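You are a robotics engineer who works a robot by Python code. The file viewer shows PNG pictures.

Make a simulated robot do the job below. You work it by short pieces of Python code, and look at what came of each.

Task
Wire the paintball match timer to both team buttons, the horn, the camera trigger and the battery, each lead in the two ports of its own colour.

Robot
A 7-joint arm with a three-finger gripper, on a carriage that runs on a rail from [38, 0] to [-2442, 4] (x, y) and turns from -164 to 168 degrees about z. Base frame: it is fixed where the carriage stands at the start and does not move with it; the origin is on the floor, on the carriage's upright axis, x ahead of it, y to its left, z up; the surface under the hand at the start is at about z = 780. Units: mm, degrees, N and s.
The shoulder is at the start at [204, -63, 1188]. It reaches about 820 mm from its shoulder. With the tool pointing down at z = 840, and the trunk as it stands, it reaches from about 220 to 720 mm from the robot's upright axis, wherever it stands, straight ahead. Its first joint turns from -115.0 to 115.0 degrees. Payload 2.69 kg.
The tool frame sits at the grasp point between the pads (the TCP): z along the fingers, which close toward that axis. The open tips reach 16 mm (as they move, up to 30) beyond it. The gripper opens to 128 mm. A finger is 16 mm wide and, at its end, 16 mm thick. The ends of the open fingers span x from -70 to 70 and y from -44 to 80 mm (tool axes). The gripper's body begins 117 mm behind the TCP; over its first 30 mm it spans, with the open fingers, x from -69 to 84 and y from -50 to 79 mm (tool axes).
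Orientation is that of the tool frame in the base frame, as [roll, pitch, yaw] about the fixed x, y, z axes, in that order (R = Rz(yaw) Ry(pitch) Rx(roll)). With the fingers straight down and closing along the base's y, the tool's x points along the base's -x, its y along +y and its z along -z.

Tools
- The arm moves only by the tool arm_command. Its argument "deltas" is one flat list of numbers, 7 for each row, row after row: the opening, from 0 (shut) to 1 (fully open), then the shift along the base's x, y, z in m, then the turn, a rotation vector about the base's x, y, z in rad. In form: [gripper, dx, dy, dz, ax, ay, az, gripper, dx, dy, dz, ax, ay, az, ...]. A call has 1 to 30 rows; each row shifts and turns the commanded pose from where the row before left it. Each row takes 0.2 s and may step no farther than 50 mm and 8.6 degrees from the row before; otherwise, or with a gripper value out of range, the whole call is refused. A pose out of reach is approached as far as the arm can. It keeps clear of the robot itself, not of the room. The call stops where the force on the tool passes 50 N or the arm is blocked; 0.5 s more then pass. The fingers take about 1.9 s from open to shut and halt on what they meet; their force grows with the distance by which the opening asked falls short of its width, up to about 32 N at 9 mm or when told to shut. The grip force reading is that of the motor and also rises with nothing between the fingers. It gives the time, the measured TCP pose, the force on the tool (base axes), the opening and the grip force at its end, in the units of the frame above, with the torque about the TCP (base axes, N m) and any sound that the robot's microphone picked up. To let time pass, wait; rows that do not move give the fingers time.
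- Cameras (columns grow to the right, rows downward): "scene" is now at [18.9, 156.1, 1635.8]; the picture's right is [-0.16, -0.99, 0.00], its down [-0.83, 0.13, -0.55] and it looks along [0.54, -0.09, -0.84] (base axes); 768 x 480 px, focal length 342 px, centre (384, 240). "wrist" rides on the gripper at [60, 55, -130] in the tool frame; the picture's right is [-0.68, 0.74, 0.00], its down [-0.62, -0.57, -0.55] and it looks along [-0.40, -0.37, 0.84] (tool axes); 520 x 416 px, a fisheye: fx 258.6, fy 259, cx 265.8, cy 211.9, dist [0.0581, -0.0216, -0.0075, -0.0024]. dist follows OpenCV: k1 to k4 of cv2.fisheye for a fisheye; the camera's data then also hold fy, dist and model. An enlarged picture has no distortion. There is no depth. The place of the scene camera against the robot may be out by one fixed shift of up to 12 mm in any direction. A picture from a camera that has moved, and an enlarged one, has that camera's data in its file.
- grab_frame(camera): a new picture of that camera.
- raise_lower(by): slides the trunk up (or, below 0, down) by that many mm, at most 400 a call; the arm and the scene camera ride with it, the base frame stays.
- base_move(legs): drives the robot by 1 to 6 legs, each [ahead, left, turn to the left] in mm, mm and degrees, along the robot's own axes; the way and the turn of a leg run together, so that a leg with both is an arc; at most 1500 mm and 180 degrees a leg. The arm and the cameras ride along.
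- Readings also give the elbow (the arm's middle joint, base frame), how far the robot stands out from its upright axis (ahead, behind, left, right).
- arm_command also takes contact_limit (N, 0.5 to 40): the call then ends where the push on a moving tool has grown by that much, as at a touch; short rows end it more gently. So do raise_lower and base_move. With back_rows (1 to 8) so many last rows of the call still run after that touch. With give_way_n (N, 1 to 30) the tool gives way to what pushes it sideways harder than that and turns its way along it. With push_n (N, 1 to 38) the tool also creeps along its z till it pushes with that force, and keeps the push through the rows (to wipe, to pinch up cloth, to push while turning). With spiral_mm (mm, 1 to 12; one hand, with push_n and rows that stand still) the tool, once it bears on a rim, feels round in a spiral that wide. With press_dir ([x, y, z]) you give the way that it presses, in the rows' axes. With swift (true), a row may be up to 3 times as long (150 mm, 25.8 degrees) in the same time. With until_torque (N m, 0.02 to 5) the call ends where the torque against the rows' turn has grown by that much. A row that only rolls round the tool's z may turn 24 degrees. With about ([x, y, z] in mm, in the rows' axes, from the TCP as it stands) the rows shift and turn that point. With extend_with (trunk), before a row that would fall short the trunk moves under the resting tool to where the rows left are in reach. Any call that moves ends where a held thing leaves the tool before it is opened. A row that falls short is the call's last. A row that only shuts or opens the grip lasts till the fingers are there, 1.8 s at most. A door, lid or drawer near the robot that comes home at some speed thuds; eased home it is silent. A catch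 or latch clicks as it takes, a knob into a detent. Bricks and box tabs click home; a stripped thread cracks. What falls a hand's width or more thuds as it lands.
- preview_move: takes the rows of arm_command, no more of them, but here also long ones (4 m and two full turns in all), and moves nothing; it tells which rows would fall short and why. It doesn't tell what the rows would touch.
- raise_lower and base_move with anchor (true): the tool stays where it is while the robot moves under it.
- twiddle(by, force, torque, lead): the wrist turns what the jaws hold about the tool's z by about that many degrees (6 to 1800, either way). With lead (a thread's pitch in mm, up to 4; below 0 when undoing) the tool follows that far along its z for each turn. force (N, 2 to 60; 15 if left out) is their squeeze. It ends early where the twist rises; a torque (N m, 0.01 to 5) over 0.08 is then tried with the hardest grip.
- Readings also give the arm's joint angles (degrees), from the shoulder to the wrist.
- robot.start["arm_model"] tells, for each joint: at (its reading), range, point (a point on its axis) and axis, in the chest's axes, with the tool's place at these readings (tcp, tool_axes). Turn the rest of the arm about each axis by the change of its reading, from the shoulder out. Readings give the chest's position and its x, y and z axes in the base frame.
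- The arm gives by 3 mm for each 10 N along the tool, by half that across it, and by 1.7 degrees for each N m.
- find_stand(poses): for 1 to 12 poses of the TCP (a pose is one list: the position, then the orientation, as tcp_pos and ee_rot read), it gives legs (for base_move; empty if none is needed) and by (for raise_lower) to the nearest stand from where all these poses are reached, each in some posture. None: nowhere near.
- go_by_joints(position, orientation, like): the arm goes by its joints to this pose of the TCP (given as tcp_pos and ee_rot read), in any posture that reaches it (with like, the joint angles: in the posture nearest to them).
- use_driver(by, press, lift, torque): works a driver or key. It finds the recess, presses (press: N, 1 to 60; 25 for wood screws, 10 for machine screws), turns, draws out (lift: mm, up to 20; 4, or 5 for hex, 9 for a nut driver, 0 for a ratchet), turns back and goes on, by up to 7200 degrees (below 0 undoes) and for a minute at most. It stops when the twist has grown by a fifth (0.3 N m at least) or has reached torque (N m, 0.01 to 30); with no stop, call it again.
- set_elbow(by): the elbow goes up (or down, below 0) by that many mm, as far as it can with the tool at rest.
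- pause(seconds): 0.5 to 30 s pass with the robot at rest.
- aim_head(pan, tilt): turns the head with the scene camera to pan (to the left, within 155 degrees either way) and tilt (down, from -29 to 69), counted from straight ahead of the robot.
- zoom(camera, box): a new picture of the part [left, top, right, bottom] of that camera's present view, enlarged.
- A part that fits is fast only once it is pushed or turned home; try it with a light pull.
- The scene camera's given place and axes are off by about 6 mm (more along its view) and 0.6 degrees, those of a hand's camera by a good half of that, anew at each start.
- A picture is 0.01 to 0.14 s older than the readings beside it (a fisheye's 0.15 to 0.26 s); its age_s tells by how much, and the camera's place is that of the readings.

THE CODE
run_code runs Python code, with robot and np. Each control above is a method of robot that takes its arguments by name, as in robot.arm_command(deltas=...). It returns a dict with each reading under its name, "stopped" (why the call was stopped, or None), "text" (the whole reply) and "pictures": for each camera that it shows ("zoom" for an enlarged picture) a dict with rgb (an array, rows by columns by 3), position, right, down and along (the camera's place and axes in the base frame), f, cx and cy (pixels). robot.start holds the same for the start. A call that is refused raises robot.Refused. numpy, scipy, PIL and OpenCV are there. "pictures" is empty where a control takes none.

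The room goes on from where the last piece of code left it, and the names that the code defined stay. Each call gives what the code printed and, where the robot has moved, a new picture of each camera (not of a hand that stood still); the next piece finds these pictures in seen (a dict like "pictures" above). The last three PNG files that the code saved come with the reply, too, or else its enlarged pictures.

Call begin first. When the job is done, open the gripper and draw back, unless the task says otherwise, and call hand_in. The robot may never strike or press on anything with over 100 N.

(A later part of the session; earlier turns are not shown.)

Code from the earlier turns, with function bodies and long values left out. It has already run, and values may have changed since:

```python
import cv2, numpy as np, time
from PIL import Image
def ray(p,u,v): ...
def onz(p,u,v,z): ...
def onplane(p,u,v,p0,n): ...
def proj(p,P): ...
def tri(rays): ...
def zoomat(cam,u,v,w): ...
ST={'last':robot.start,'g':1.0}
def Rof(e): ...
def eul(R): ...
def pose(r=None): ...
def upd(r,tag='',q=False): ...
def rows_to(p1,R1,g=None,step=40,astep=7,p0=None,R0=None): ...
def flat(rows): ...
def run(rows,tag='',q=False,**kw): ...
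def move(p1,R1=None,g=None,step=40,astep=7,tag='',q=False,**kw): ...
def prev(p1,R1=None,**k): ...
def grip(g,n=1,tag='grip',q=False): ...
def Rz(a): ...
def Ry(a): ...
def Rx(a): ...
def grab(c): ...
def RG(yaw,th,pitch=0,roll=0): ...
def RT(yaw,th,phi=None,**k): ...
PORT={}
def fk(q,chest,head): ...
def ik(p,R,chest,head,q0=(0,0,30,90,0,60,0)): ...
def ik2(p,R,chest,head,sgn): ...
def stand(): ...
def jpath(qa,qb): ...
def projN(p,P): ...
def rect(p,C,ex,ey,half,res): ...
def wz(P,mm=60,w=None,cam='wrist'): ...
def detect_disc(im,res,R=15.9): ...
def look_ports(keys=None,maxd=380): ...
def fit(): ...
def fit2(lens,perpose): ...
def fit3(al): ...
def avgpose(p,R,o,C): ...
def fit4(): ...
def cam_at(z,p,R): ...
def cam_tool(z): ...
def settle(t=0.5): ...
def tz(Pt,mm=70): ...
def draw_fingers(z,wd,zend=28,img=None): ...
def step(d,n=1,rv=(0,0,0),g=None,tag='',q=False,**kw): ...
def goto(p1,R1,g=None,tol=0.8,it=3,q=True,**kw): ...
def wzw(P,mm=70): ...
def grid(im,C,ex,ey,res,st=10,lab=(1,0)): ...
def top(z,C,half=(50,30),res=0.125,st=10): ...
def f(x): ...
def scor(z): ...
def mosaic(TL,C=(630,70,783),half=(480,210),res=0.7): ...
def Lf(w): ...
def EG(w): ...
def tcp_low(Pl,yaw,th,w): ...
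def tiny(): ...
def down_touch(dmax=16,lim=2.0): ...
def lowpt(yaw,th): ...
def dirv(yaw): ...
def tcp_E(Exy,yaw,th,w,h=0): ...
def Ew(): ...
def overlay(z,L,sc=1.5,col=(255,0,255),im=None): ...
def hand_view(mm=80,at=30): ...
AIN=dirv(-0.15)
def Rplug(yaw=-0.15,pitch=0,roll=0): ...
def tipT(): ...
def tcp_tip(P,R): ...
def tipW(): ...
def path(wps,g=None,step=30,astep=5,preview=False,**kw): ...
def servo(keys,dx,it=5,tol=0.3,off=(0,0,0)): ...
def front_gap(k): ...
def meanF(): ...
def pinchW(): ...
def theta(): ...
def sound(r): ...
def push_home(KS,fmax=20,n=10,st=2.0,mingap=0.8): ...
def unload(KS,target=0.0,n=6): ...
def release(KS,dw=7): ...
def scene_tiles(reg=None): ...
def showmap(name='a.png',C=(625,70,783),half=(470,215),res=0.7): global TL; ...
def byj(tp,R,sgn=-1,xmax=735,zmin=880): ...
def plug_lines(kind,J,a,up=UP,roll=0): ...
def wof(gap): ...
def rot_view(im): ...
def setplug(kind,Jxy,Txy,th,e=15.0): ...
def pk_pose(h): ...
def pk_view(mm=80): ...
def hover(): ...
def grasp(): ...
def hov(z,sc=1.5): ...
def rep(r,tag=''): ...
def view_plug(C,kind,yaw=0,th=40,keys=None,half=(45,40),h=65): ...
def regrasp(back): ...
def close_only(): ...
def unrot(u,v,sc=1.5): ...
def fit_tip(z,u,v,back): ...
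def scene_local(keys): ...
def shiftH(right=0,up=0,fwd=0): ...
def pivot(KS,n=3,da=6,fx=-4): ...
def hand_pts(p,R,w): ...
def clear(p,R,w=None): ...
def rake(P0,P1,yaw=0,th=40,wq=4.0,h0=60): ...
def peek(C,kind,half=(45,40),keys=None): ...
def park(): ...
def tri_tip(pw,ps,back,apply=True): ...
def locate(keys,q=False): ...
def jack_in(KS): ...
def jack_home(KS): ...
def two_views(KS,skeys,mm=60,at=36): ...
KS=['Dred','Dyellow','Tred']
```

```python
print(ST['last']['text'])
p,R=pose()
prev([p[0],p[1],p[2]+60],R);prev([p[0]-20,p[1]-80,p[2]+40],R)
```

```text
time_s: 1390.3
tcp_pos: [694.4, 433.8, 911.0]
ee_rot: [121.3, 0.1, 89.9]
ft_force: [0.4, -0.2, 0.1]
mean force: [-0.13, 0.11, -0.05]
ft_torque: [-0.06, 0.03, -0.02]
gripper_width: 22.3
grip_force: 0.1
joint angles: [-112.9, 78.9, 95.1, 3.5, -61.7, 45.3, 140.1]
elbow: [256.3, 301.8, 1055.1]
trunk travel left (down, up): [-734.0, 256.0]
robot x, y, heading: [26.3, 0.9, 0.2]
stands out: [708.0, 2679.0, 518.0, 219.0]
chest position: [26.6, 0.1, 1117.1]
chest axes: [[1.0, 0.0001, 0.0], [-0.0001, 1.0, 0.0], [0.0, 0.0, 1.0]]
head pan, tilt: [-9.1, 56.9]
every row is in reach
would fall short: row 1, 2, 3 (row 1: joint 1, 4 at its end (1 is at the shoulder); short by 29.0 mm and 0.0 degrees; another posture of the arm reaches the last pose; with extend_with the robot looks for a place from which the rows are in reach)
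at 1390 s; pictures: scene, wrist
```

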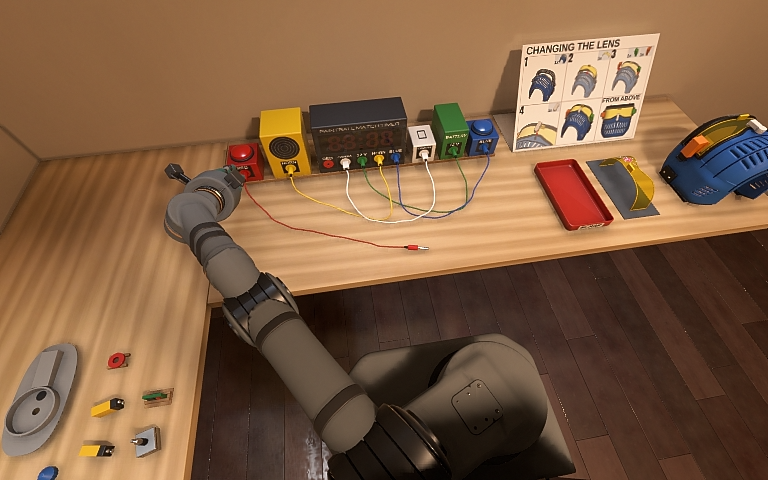

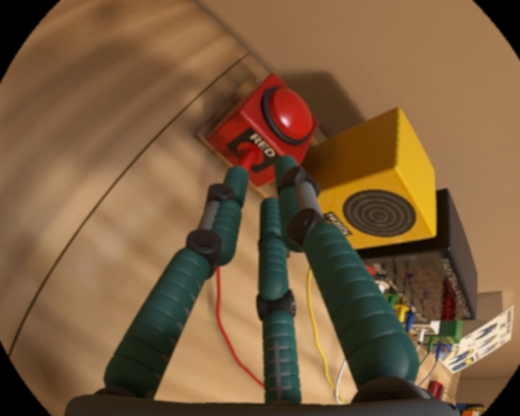

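```python
r=move([p[0],p[1],p[2]+70],R,step=20);print(r['joint angles'],r['elbow'])
r=upd(robot.set_elbow(by=200));print(r['joint angles'],r['elbow'],r['text'].split('\n')[-1])
```

```text
p [695.2, 434.7, 946.3] F [0.6, 0.7, 0.4] w 22.3 stop None []
[-112.4, 78.1, 91.4, 3.5, -59.4, 49.4, 134.5] [261.5, 306.6, 1077.9]
 p [695.4, 434.7, 946.7] F [-0.9, 0.5, 0.3] w 22.3 stop None []
[-112.4, 78.2, 91.4, 3.4, -59.4, 49.4, 134.6] [264.2, 305.9, 1077.7] head pan, tilt: [-9.1, 56.9]
at 1392 s; pictures: scene, wrist
```

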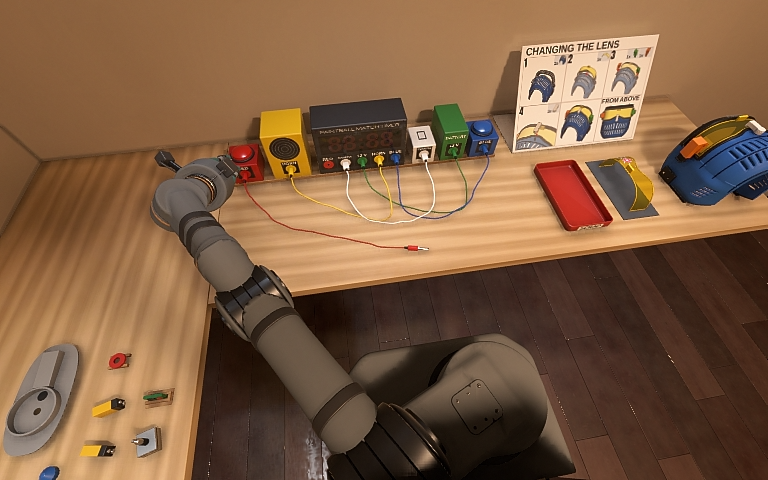

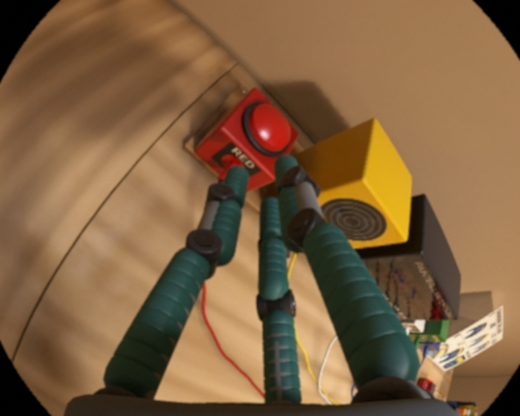

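```python
r=upd(robot.raise_lower(by=160));print(r['chest position'],r['joint angles'])
qa=np.array(r['joint angles'])
for tp,R_ in (([620,380,1110],RT(10,50)),([560,330,1110],RT(20,45))):
    for sg in (1,-1):
        q,e=ik2(np.array(tp,float),R_,*stand(),sg);q[6]=(q[6]+180)%360-180;q[4]=(q[4]+180)%360-180;print(tp,sg,q.round(0),round(e,1));jpath(qa,q)
```

```text
p [696.2, 436.2, 1106.0] F [0.7, 0.2, 0.3] w 22.3 stop None []
[24.9, 1.1, 1274.6] [-112.4, 78.2, 91.2, 2.9, -59.0, 50.0, 133.6]
[620, 380, 1110] 1 [ -46.    0.   34.  123. -135.   39. -124.] 0.0
min [ 620.    380.   1104.88] max [ 724.2   447.92 1129.73]
[620, 380, 1110] -1 [-46.   0.  34. 123.  65. -39.  76.] 0.0
min [ 620.   380.  1071.9] max [ 692.99  607.8  1110.  ]
[560, 330, 1110] 1 [ -42.    0.   23.  144. -160.   38. -109.] 0.0
min [ 560.    330.   1104.88] max [ 736.36  438.06 1155.46]
[560, 330, 1110] -1 [-42.   0.  23. 144.  39. -38.  90.] 0.0
min [ 560.    330.   1072.42] max [ 693.94  561.05 1110.  ]
at 1394 s; pictures: scene, wrist
```

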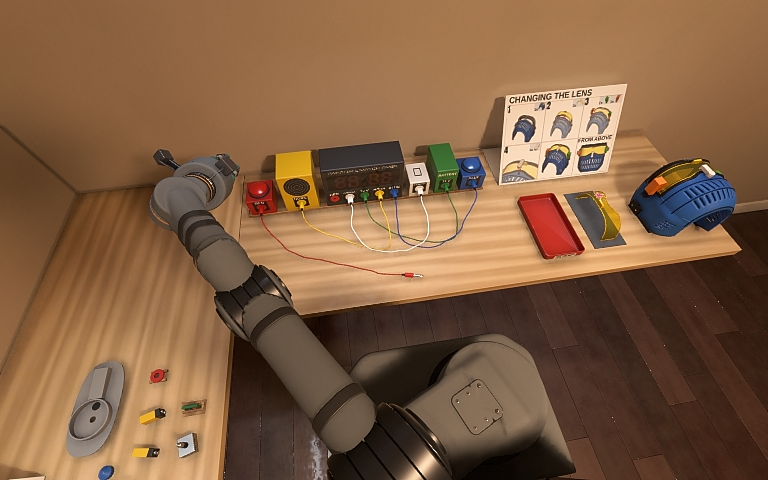

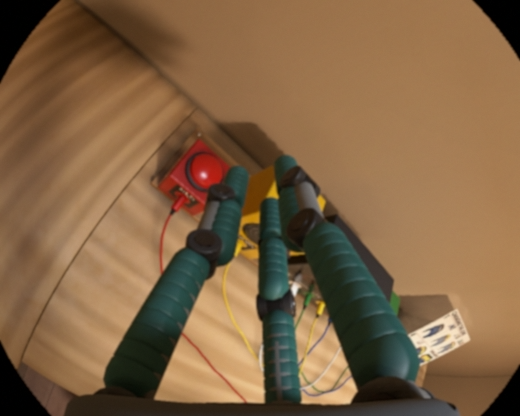

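```python
ok=byj([580,340,1110],RT(20,45))
if ok:
    r=upd(robot.raise_lower(by=-160));print(r['chest position'],r['joint angles'])
    wp=[([560,120,950],RT(-40,40)),([480,40,920],RT(-100,37))]
    path(wp,preview=True)
    print(ik2(tcp_E([495,5],-103,37,26),RT(-103,37),*stand(),-1))
```

```text
byj [-41.   0.  25. 138.  40. -34.  86.] 0.0 min [ 580.    340.   1073.53] max [ 694.28  559.86 1110.  ]
[-41.6, 0.5, 25.1, 138.4, 39.0, -34.6, 87.6] [578.8, 340.3, 1110.1]
 p [581.4, 341.1, 950.7] F [0.2, 0.2, -0.4] w 22.3 stop None []
[26.1, 1.0, 1120.2] [-42.1, 1.3, 25.7, 138.2, 38.3, -35.0, 88.3]
26 every row is in reach
(array([ -21.33,    0.  ,   53.67,  116.75,  146.59,  -50.13, -268.42]), np.float64(4.2353563800159223e-13))
at 1401 s; pictures: scene, wrist
```

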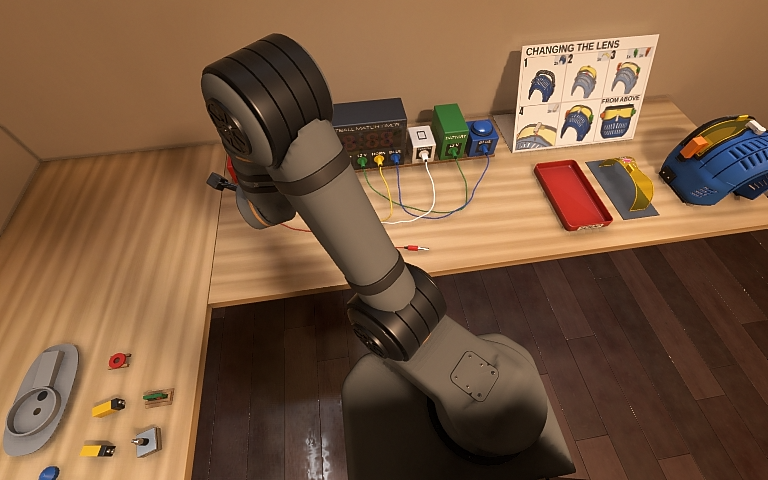

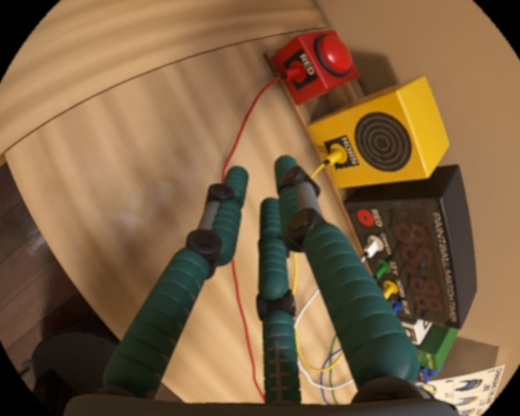

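```python
r=path(wp,q=True,g=0.2);print(r['joint angles'],r['tcp_pos'])
goto(tcp_E([458,28],-102,37,26,60),RT(-102,37),it=0);peek([491,-12],'jack',half=(45,30))
```

```text
[-46.9, 31.2, 35.0, 118.8, 154.1, -62.3, 77.2] [479.1, 36.9, 918.1]
cam [ 521.08   59.52 1012.37] [-48.3, 32.2, 41.0, 123.2, 146.5, -54.0, 84.8]
at 1408 s; pictures: scene, wrist, a.png
```

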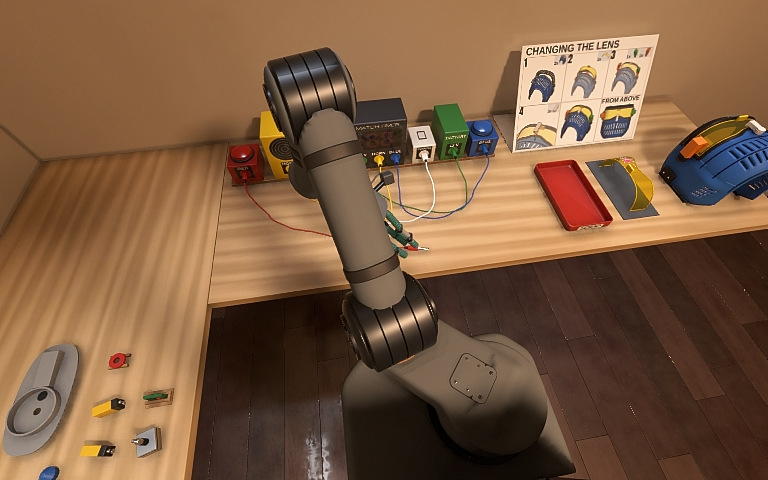

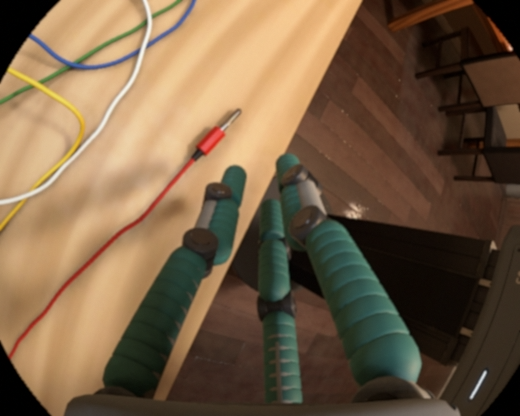

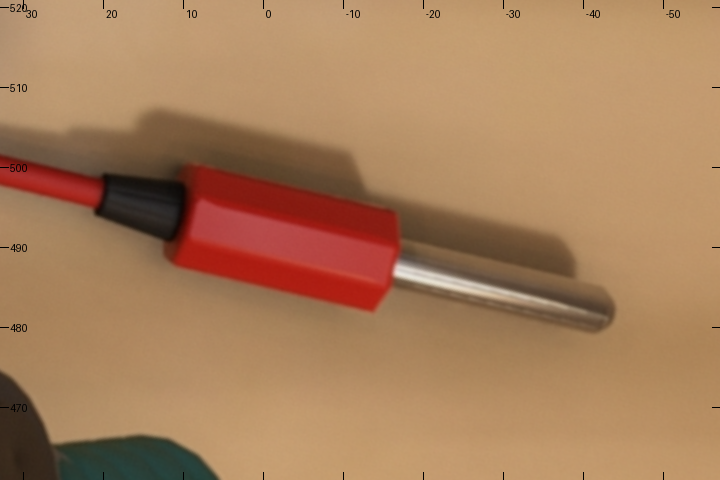

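```python
print(PORT, AIN)
r=robot.pause(seconds=0.5); print(r['text'])
```

```text
{'Tred': array([788.08, 193.33, 829.61]), 'Twhite': array([787.98, 143.37, 829.6 ]), 'Tgreen': array([787.94,  93.43, 829.58]), 'Tyellow': array([787.88,  43.46, 829.53]), 'Tblue': array([787.73,  -6.53, 829.56]), 'Dyellow': array([788.39, 303.27, 829.57]), 'Dred': array([788.54, 433.28, 829.76]), 'Dwhite': array([787.59, -93.37, 829.56]), 'Dgreen': array([ 787.41, -184.22,  829.7 ]), 'Dblue': array([ 787.23, -281.07,  829.54])} [ 1. -0.  0.]
time_s: 1408.8
tcp_pos: [457.8, 37.7, 874.1]
ee_rot: [142.8, 0.0, -11.5]
ft_force: [-0.4, 0.3, 0.7]
mean force: [0.5, 0.06, -0.12]
ft_torque: [-0.06, 0.01, -0.03]
gripper_width: 25.7
grip_force: 0.0
joint angles: [-48.3, 32.2, 41.1, 123.2, 146.5, -54.0, 84.8]
elbow: [397.5, 176.5, 1312.2]
trunk travel left (down, up): [-734.0, 256.0]
robot x, y, heading: [26.3, 0.9, 0.2]
stands out: [520.0, 2679.0, 264.0, 218.0]
chest position: [26.1, 1.0, 1120.1]
chest axes: [[1.0, 0.0001, 0.0], [-0.0001, 1.0, 0.0], [0.0, 0.0, 1.0]]
head pan, tilt: [-9.1, 56.9]
at 1409 s; pictures: scene, wrist
```

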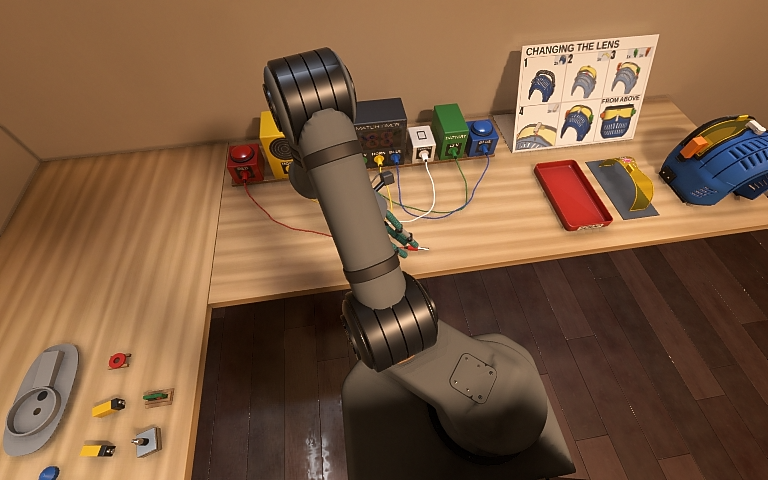

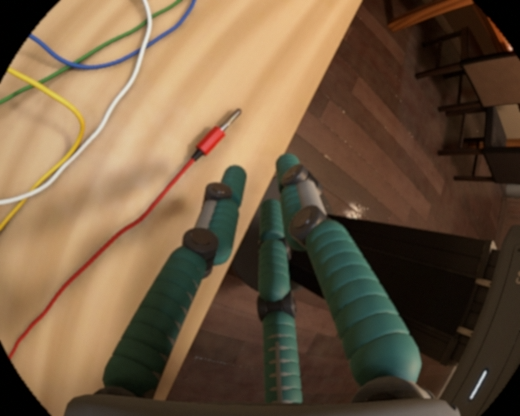

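```python
setplug('jack',[496.7,20.5],[481.6,-43.8],37,14.8); hover()
```

```text
len 66.04922406811451 yaw -103.21568429493377 J [496.64  20.23 785.8 ]
at [495.84  16.8  832.45] err [ 0.16  0.65 -0.13] [0.19 0.04 0.22]
[-43.4, 31.0, 51.5, 113.0, 144.7, -53.4, 84.6]
at 1414 s; pictures: scene, wrist, a.png
```

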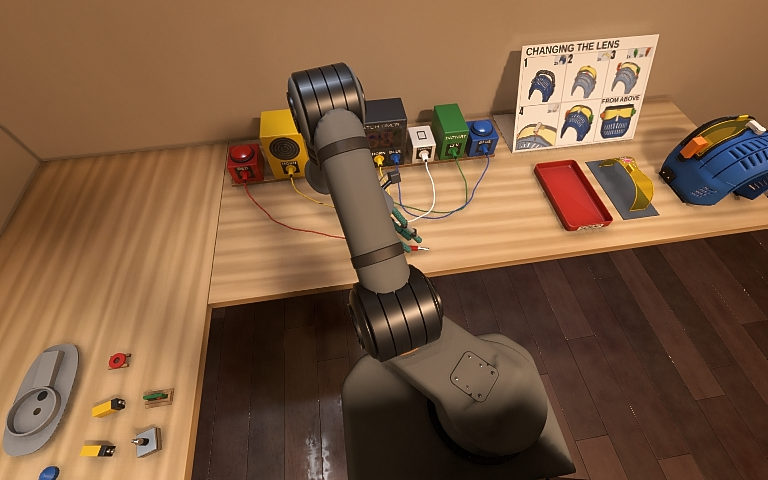

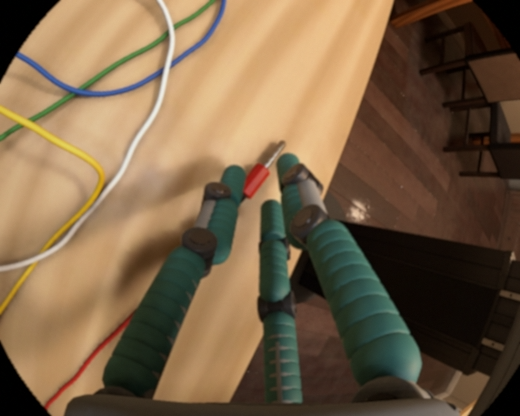

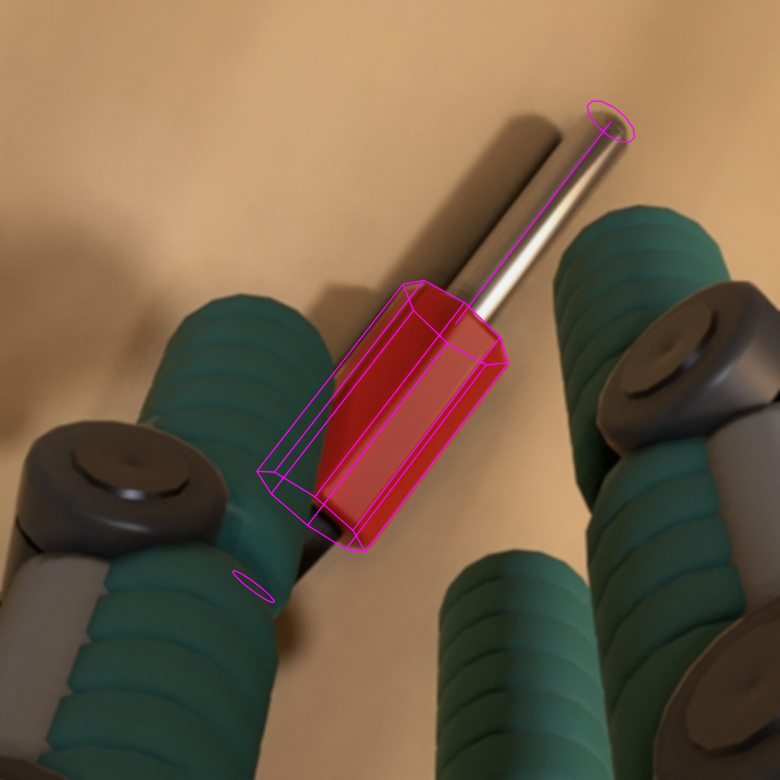

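```python
z0=grasp()
step([0,0,5],4,q=True); settle(1); print(ST['last']['gripper_width'], meanF())
Image.fromarray(hov(hand_view(75,36))).save('a.png')
```

```text
touch True [494.51   5.72 785.19]
pre [0.11 0.38 2.86] 19.1
closed w 15.5 F [0.49 0.6  1.39] E along/left/z 14.528852679001204 0.5048828671724837 5.414668074469773
15.5 [ 0.3  -0.06 -0.14]
at 1432 s; pictures: scene, wrist, a.png
```

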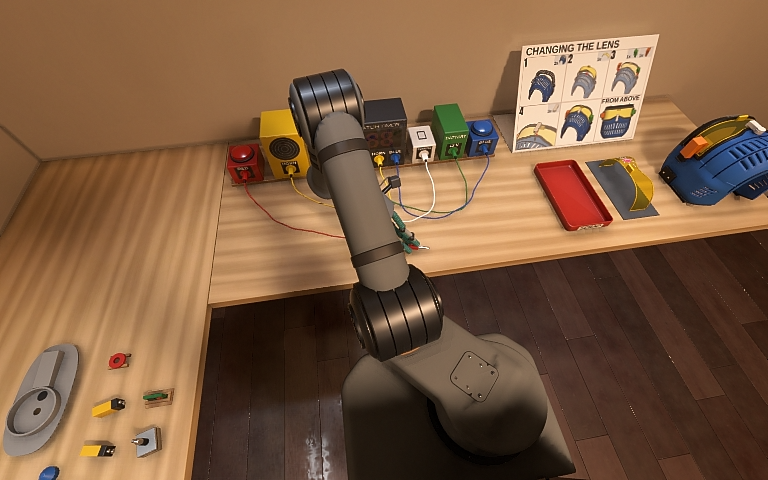

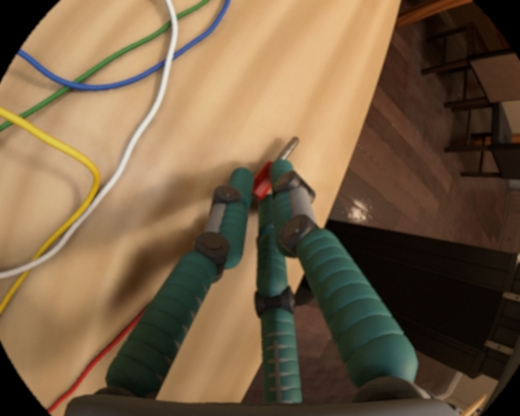

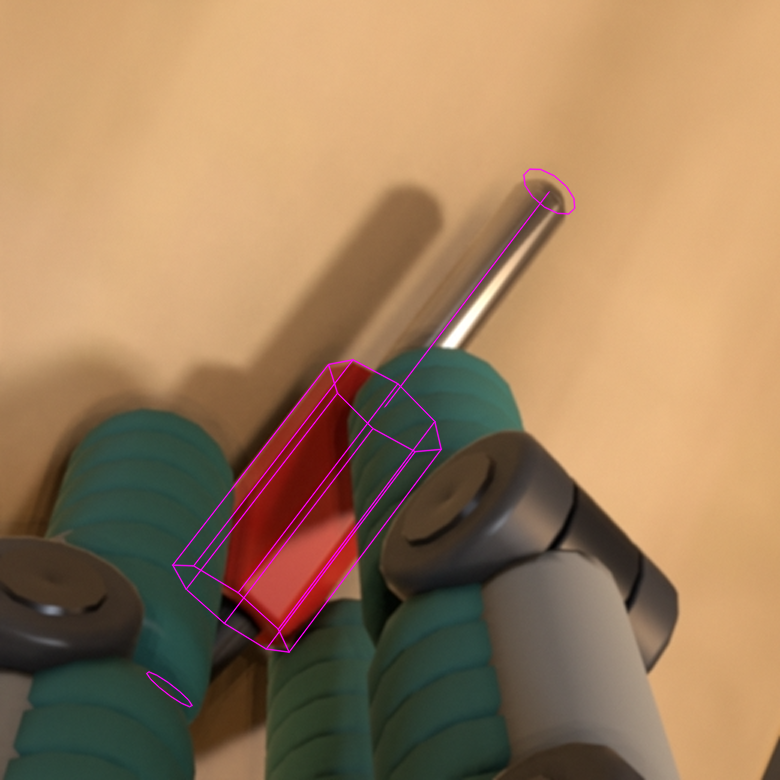

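```python
shiftH(-0.2,-0.1,0)
k='Tred'; KS=['Tred','Twhite','Dyellow']
t0=tipW(); print(t0)
spec=[(t0+[0,0,45],-103),([545,-10,860],-70),([620,90,880],-35),([700,180,875],-8),(PORT[k]-60*AIN+[0,0,25],-0.15),(PORT[k]-35*AIN+[0,0,8],-0.15)]
wp=[(tcp_tip(p,Rplug(y)),Rplug(y)) for p,y in spec]
for w in wp: print(np.round(w[0]), clear(*w))
path(wp,preview=True,step=45,astep=8)
```

```text
[482.27 -45.16 790.29]
[496.  15. 862.] (203.4, 16)
[524.  48. 886.] (204.9, 16)
[569. 125. 906.] (188.7, 0)
[639. 188. 901.] (114.8, 0)
[666. 193. 881.] (87.0, 0)
[691. 193. 864.] (62.0, 0)
17 every row is in reach
at 1434 s; pictures: scene, wrist
```

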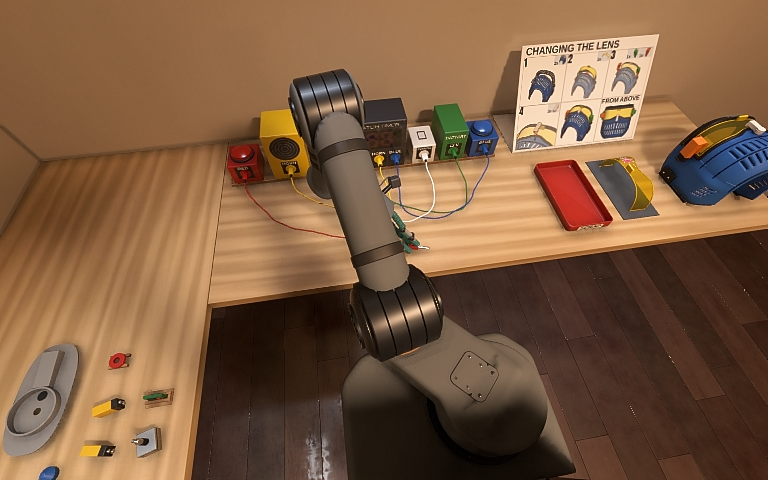

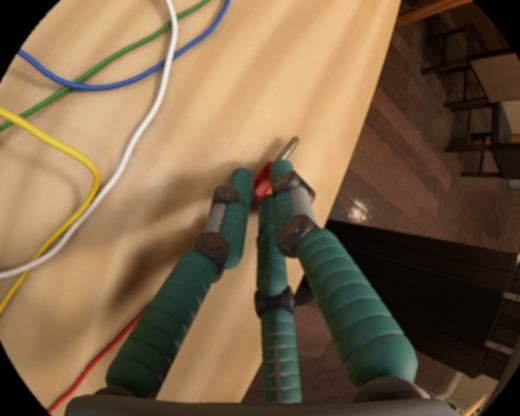

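```python
r=path(wp[:3],step=12,astep=3.5,contact_limit=4); settle(); print(r['stopped'],ST['last']['tcp_pos'],ST['last']['joint angles'],ST['last']['gripper_width'],meanF())
Image.fromarray(hov(hand_view(75,36))).save('a.png')
```

```text
p [568.7, 125.4, 905.9] F [0.0, 0.1, 0.4] w 15.5 stop None []
None [568.8, 125.5, 905.8] [-48.5, 24.8, 30.8, 136.2, 86.4, -37.2, 77.8] 15.5 [-0.16 -0.24  0.45]
at 1445 s; pictures: scene, wrist, a.png
```

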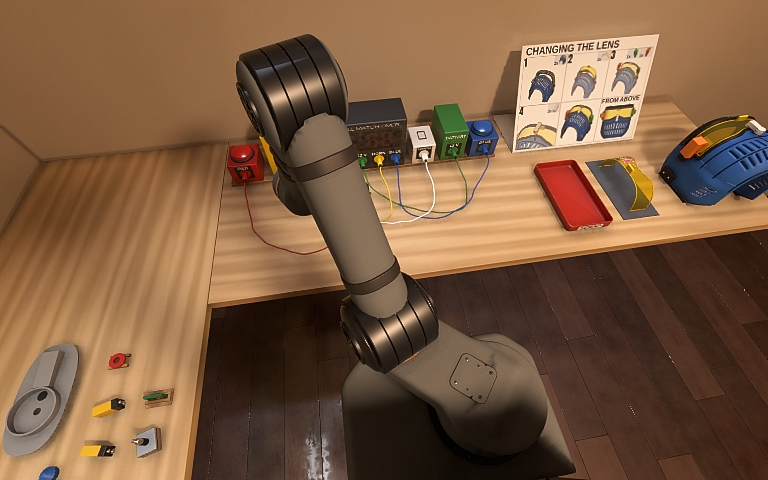

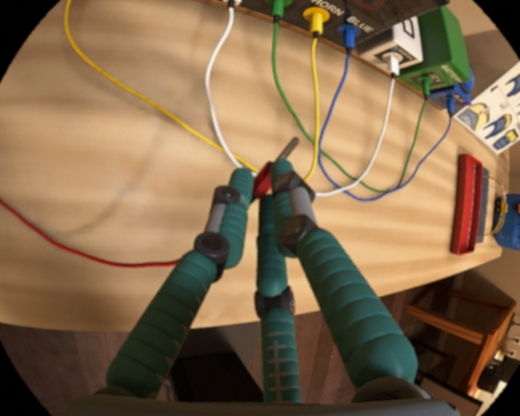

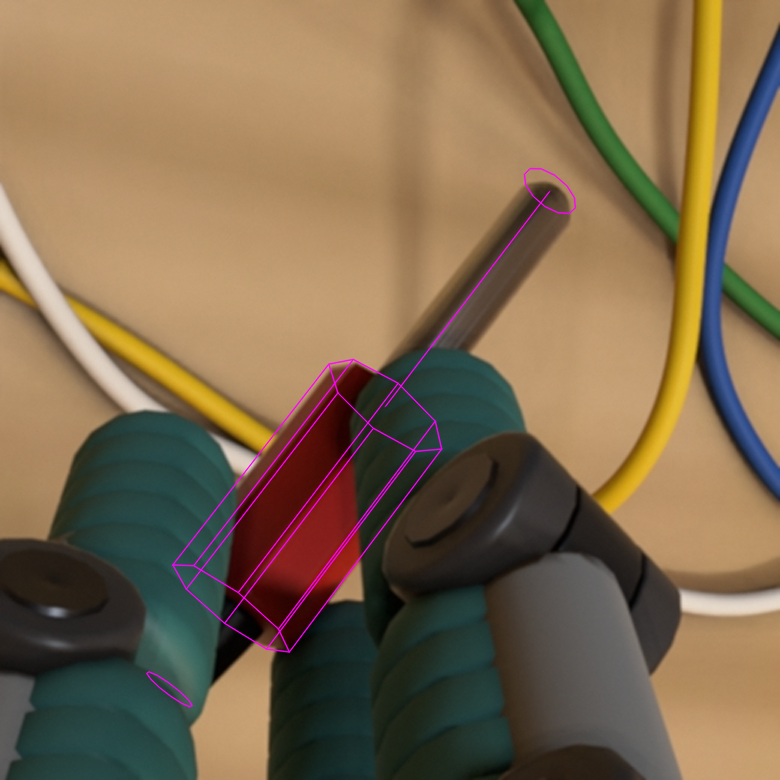

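```python
shiftH(0.2,-0.2,0)
r=path(wp[3:],step=12,astep=3.5,contact_limit=4); settle(); print(r['stopped'],ST['last']['tcp_pos'],ST['last']['joint angles'],ST['last']['gripper_width'],meanF())
locate(KS)
Image.fromarray(hov(hand_view(90,58))).save('a.png')
```

```text
p [690.8, 193.3, 864.7] F [-0.1, -0.6, -0.3] w 15.5 stop None []
None [690.6, 193.5, 865.0] [-34.0, 15.0, 43.9, 120.2, 36.5, -26.3, 84.4] 15.5 [-0.13  0.14  0.27]
loc [-0.02 -0.01  0.03] [('Tred', 1.0, 15.08), ('Twhite', 0.81, 15.05), ('Dyellow', 0.87, 15.1)] tip-port [-35.32   0.28   9.03]
at 1455 s; pictures: scene, wrist, a.png
```

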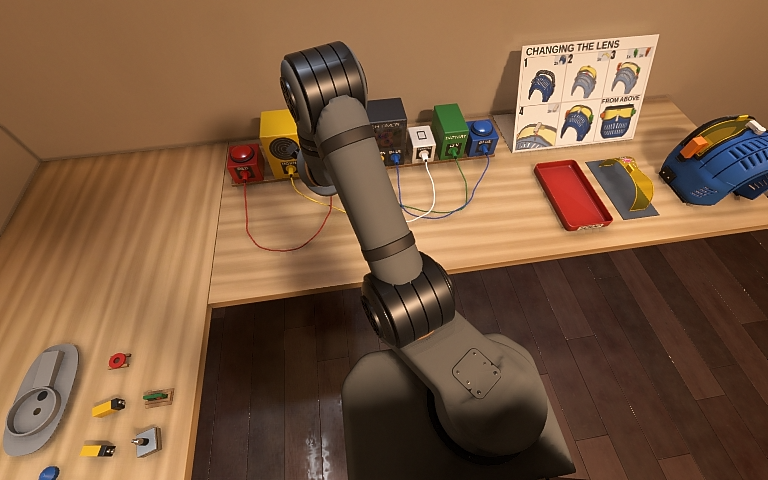

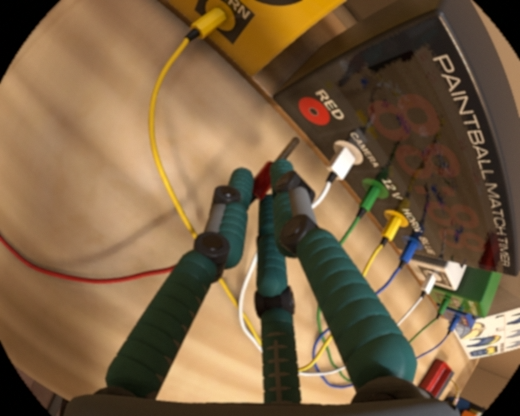

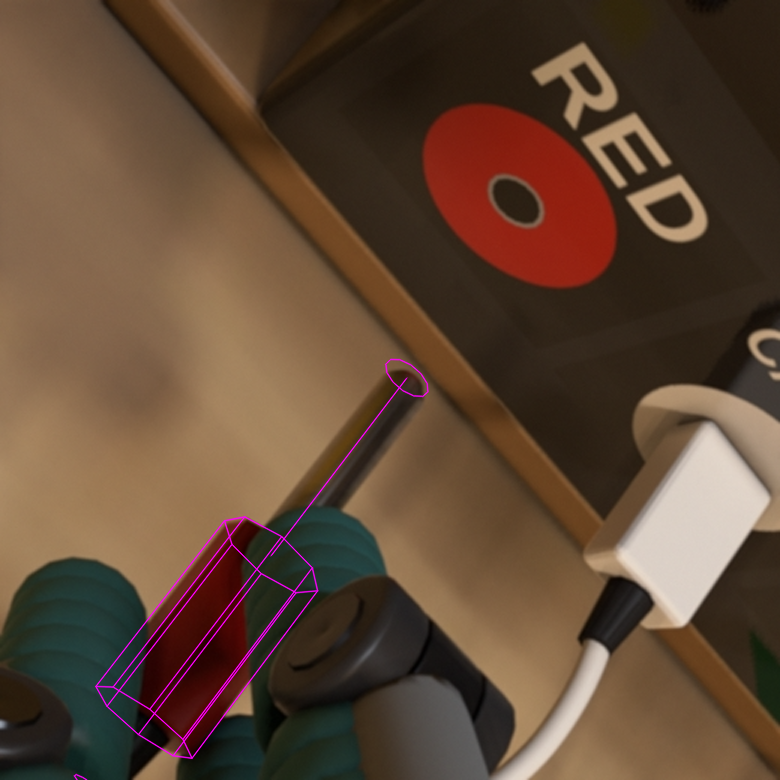

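```python
ok=jack_in(KS); print(ok)
```

```text
err [10.73  0.28 -0.34] [0.1, -0.2, 0.0]
  err [ 0.95 -0.06  0.63] [-0.6, -0.1, -0.2]
axis [57.3  -0.13  0.  ]
  err [ 6.87 -0.07  0.78] [-0.1, 0.5, 0.5]
  err [-0.71 -0.52  0.1 ] [1.1, 0.1, 0.4]
  err [-0.71 -0.51  0.11] [0.2, -0.1, -0.4]
  err [0.45 0.27 0.12] [0.7, 0.1, -0.2]
axis [57.3  -0.12  0.03]
loc [-0.03 -0.3   0.05] [('Tred', 0.93, 15.05), ('Twhite', 0.8, 15.09), ('Dyellow', 0.88, 15.08)] tip-port [ 7.65  0.12 -0.16]
None [-0.17  1.53 -0.25]
loc [ 0.63 -0.4   0.9 ] [('Tred', 0.84, 15.19), ('Twhite', 0.76, 15.24), ('Dyellow', 0.87, 15.27)] tip-port [15.35  0.14 -0.28]
[-3.08  1.99  0.75] 10.651724057123909
pinch [-35.08   0.14   0.71] F [-4.53  1.08  0.52] T [0.06, 0.1, 0.08] gap 8.9 w 15.5 [] []
pinch [-34.25   0.16   0.66] F [-6.37  0.87  0.95] T [0.06, 0.06, 0.05] gap 8.1 w 15.5 [] []
pinch [-33.68   0.05   0.64] F [-8.83  1.05  1.2 ] T [0.03, 0.15, 0.05] gap 7.5 w 15.5 [] []
pinch [-33.3   -0.01   0.37] F [-9.86  1.12  1.41] T [0.01, 0.17, 0.07] gap 7.0 w 15.5 [] []
pinch [-29.87   0.11   0.26] F [-9.2   0.27 -0.43] T [0.01, 0.21, 0.02] gap 3.5 w 15.5 [] []
pinch [-28.21   0.04   0.39] F [-9.34  0.12  0.2 ] T [0.0, 0.2, 0.05] gap 1.9 w 15.5 [] []
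True
at 1488 s; pictures: scene, wrist, a.png
```

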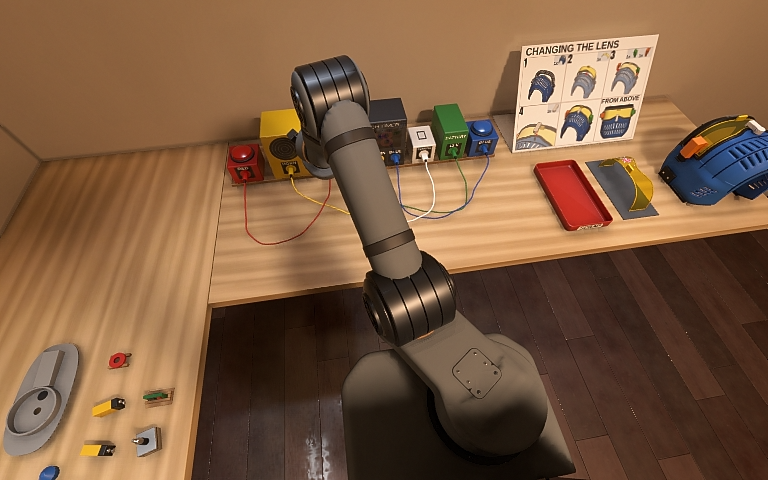

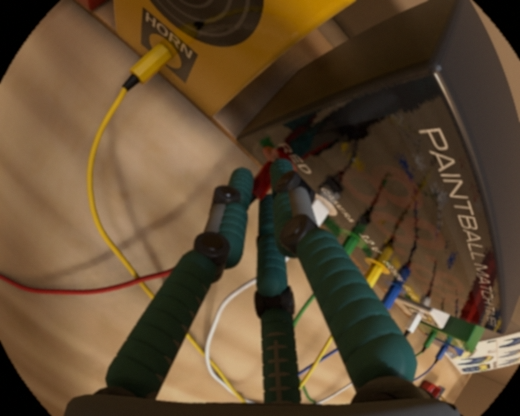

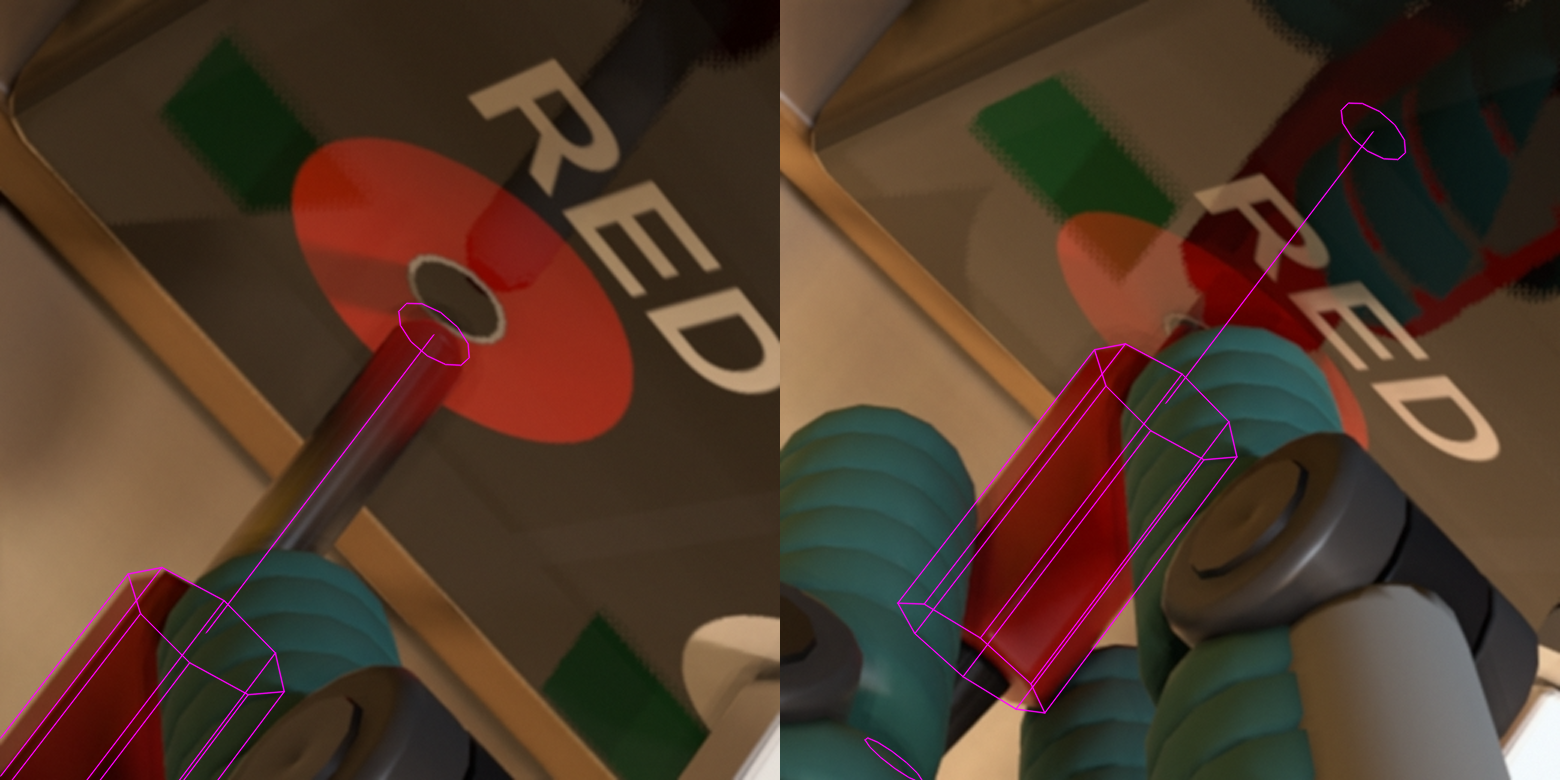

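```python
jack_home(KS)
```

```text
unl [-28.02   0.1    0.14] [-4.8   0.24 -0.74]
  unl [-28.22  -0.03   0.32] [-3.47  0.99 -1.38]
piv [-28.19  -0.26   0.33] 42.0 [-3.   -0.09 -1.09] [-0.02, 0.12, 0.04] 3.7 15.5 []
piv [-27.88  -0.21   0.27] 47.3 [-4.29 -0.26 -1.15] [0.01, 0.21, -0.02] 5.3 15.5 []
piv [-28.09   0.17   1.76] 52.6 [-1.91 -0.84 -3.3 ] [-0.02, 0.14, -0.05] 7.7 15.5 []
piv [-27.52   0.62   0.32] 58.4 [-1.18 -0.52 -1.32] [-0.02, 0.05, -0.05] 9.7 15.5 []
pinch [-27.54   0.59   0.52] F [-6.01 -0.24  0.67] T [0.0, 0.09, 0.02] gap 9.6 w 15.5 [] []
pinch [-27.12   0.56   0.67] F [-9.1   0.11  0.69] T [-0.01, 0.17, 0.01] gap 9.1 w 15.5 [] []
pinch [-25.81   0.6    0.85] F [-8.68 -0.9   0.66] T [-0.02, 0.14, 0.02] gap 7.8 w 15.5 [] []
pinch [-23.77   0.87   0.04] F [-8.77 -0.69 -0.62] T [-0.04, 0.19, -0.02] gap 5.7 w 15.5 [] []
pinch [-22.48   0.31   1.  ] F [-8.79 -0.12  0.97] T [-0.01, 0.16, 0.02] gap 4.5 w 15.5 ['heard: snap'] []
pinch [-22.48   0.24   0.93] F [-13.28  -1.09   1.38] T [-0.03, 0.19, 0.0] gap 4.4 w 15.5 [] []
pinch [-22.38   0.3    0.84] F [-17.04  -1.32   1.84] T [0.0, 0.24, -0.02] gap 4.2 w 15.5 [] []
at 1516 s; pictures: scene, wrist, a.png
```

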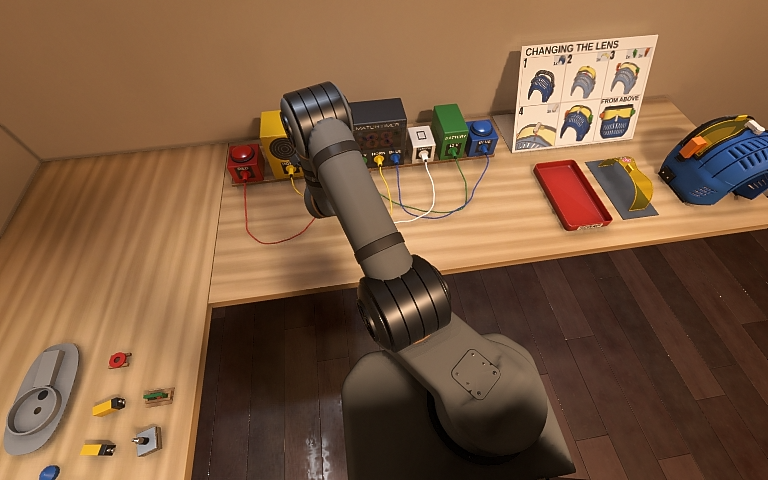

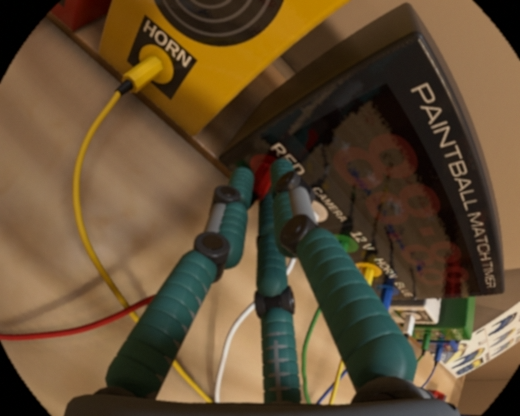

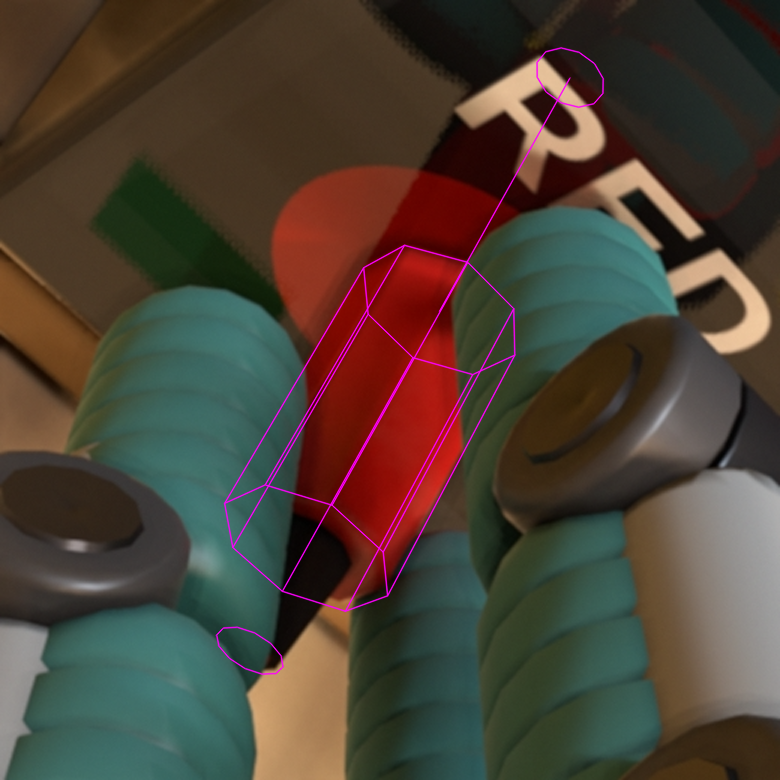

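```python
unload(KS,2.0); unload(KS,0); release(KS,dw=7); print(ST['last']['tcp_pos'],ST['last']['joint angles'])
Image.fromarray(rot_view(overlay(wzw(PORT[k]-10*AIN,60),plug_lines('jack',PORT[k]-AIN*36,AIN)))).save('a.png')
```

```text
unl [-22.14   0.28   0.55] [-5.61  0.03 -1.51]
  unl [-22.63  -0.04   1.12] [-1.91  1.08 -2.61]
  unl [-22.47  -0.01   0.8 ] [ 1.95  1.65 -1.  ]
  unl [-22.52  -0.05   0.81] [ 0.37  2.28 -0.15]
open [ 0.05  0.1  -0.39] 2.3
[719.5, 192.6, 893.8] [-38.9, 19.9, 51.2, 127.0, 37.5, -66.5, 107.4]
at 1528 s; pictures: scene, wrist, a.png
```

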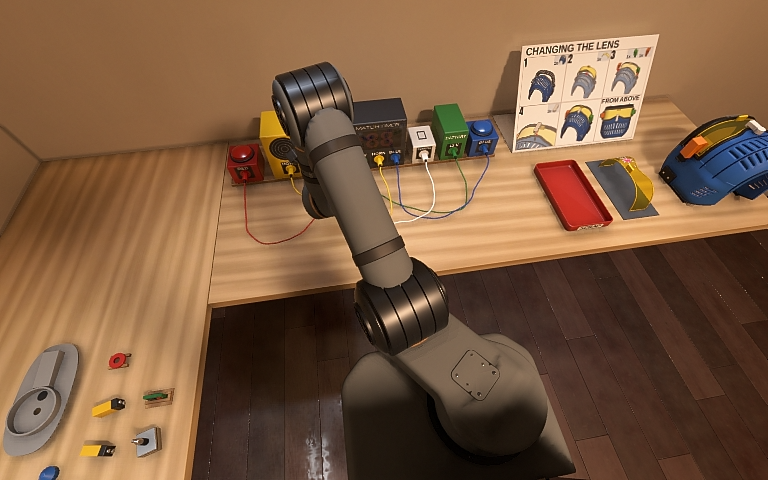

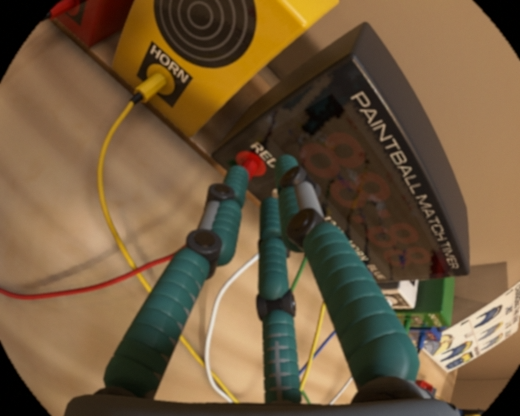

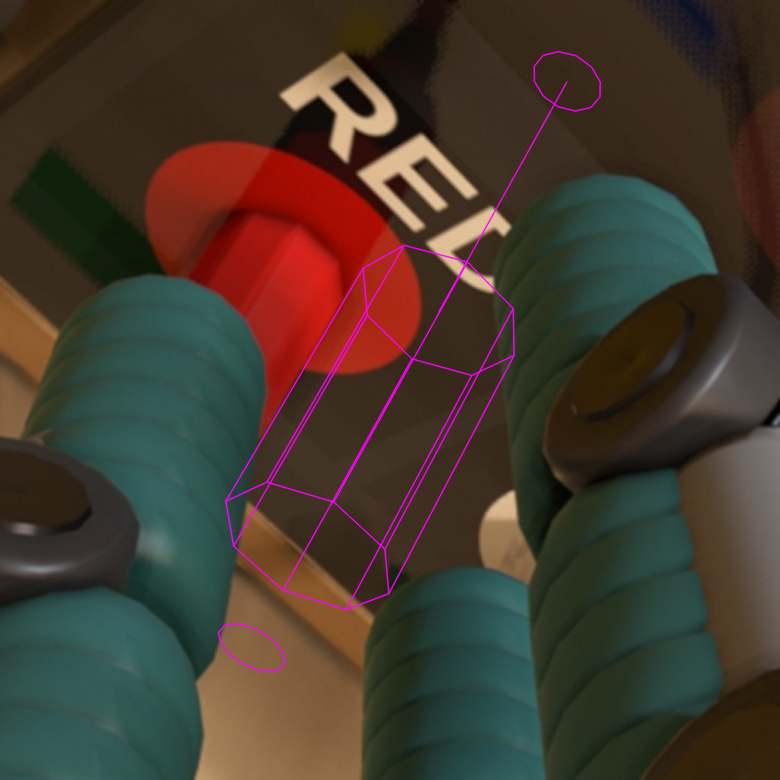

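```python
p,R=pose(); move([660,p[1],935],R,q=True); settle(); print(ST['last']['tcp_pos'],ST['last']['joint angles'])
```

```text
[661.3, 194.7, 934.8] [-43.3, 22.0, 40.2, 142.0, 40.5, -71.3, 110.6]
at 1529 s; pictures: scene, wrist
```

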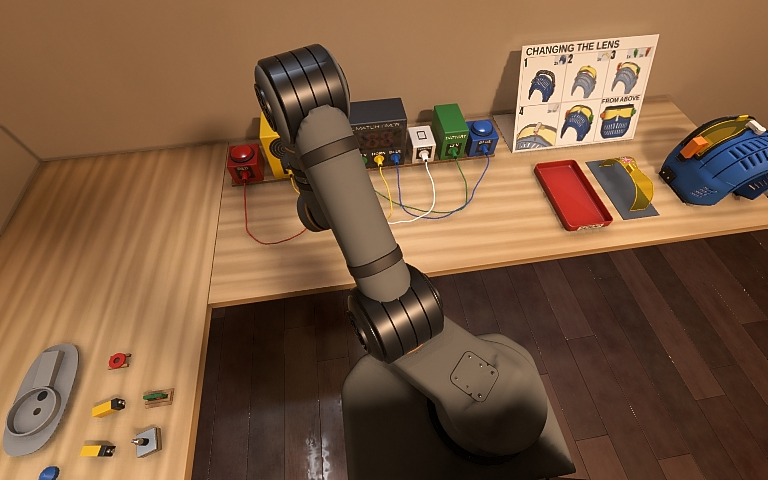

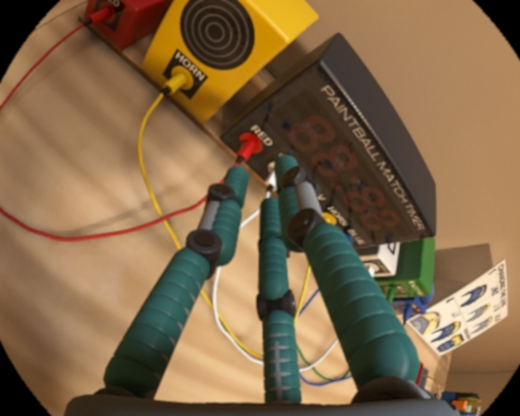

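```python
Rv=RT(0,35)
shots={}
plan=[(330,['Dred','Dyellow']),(130,['Tred','Twhite']),(20,['Tgreen','Tyellow']),(-100,['Tblue','Dwhite']),(-280,['Dgreen','Dblue'])]
for y,ks in plan:
    P=np.array([665,y-40,925.]); print(y,clear(P,Rv))
for y,ks in plan:
    P=np.array([665,y-40,925.])
    r=move(P,Rv,q=True); settle(); print(ST['last']['tcp_pos'],ST['last']['joint angles'],r['stopped'])
    if np.linalg.norm(np.array(ST['last']['tcp_pos'])-P)>8: break
    for kk in ks:
        z=wzw(PORT[kk]-12*AIN,70)
        if z is not None: shots[kk]=z
ims=[]
for kk,z in shots.items():
    im=cv2.resize(z['rgb'],(400,400),interpolation=cv2.INTER_AREA).copy(); cv2.putText(im,kk,(5,20),0,0.7,(255,255,255),2); ims.append(im)
while len(ims)%4: ims.append(np.zeros((400,400,3),np.uint8))
Image.fromarray(np.vstack([np.hstack(ims[i:i+4]) for i in range(0,len(ims),4)])).save('a.png')
```

```text
330 (85.7, 0)
130 (85.7, 0)
20 (85.7, 0)
-100 (85.7, 0)
-280 (85.7, 0)
[665.0, 288.9, 925.5] [-44.5, 14.4, 36.0, 110.6, 102.1, -19.4, 22.9] None
[664.2, 92.3, 925.8] [-30.5, 27.9, 27.7, 130.7, 11.0, -15.5, 89.0] None
[665.0, -21.6, 922.7] [-7.7, 16.8, 26.3, 135.0, -13.0, -19.3, 104.4] None
[666.2, -141.5, 925.9] [17.4, 1.8, 27.8, 130.1, -39.8, -18.2, 121.9] None
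[663.0, -318.9, 925.6] [36.6, 1.3, 38.0, 106.2, -101.2, -25.5, 173.1] None
at 1538 s; pictures: scene, wrist, a.png
```

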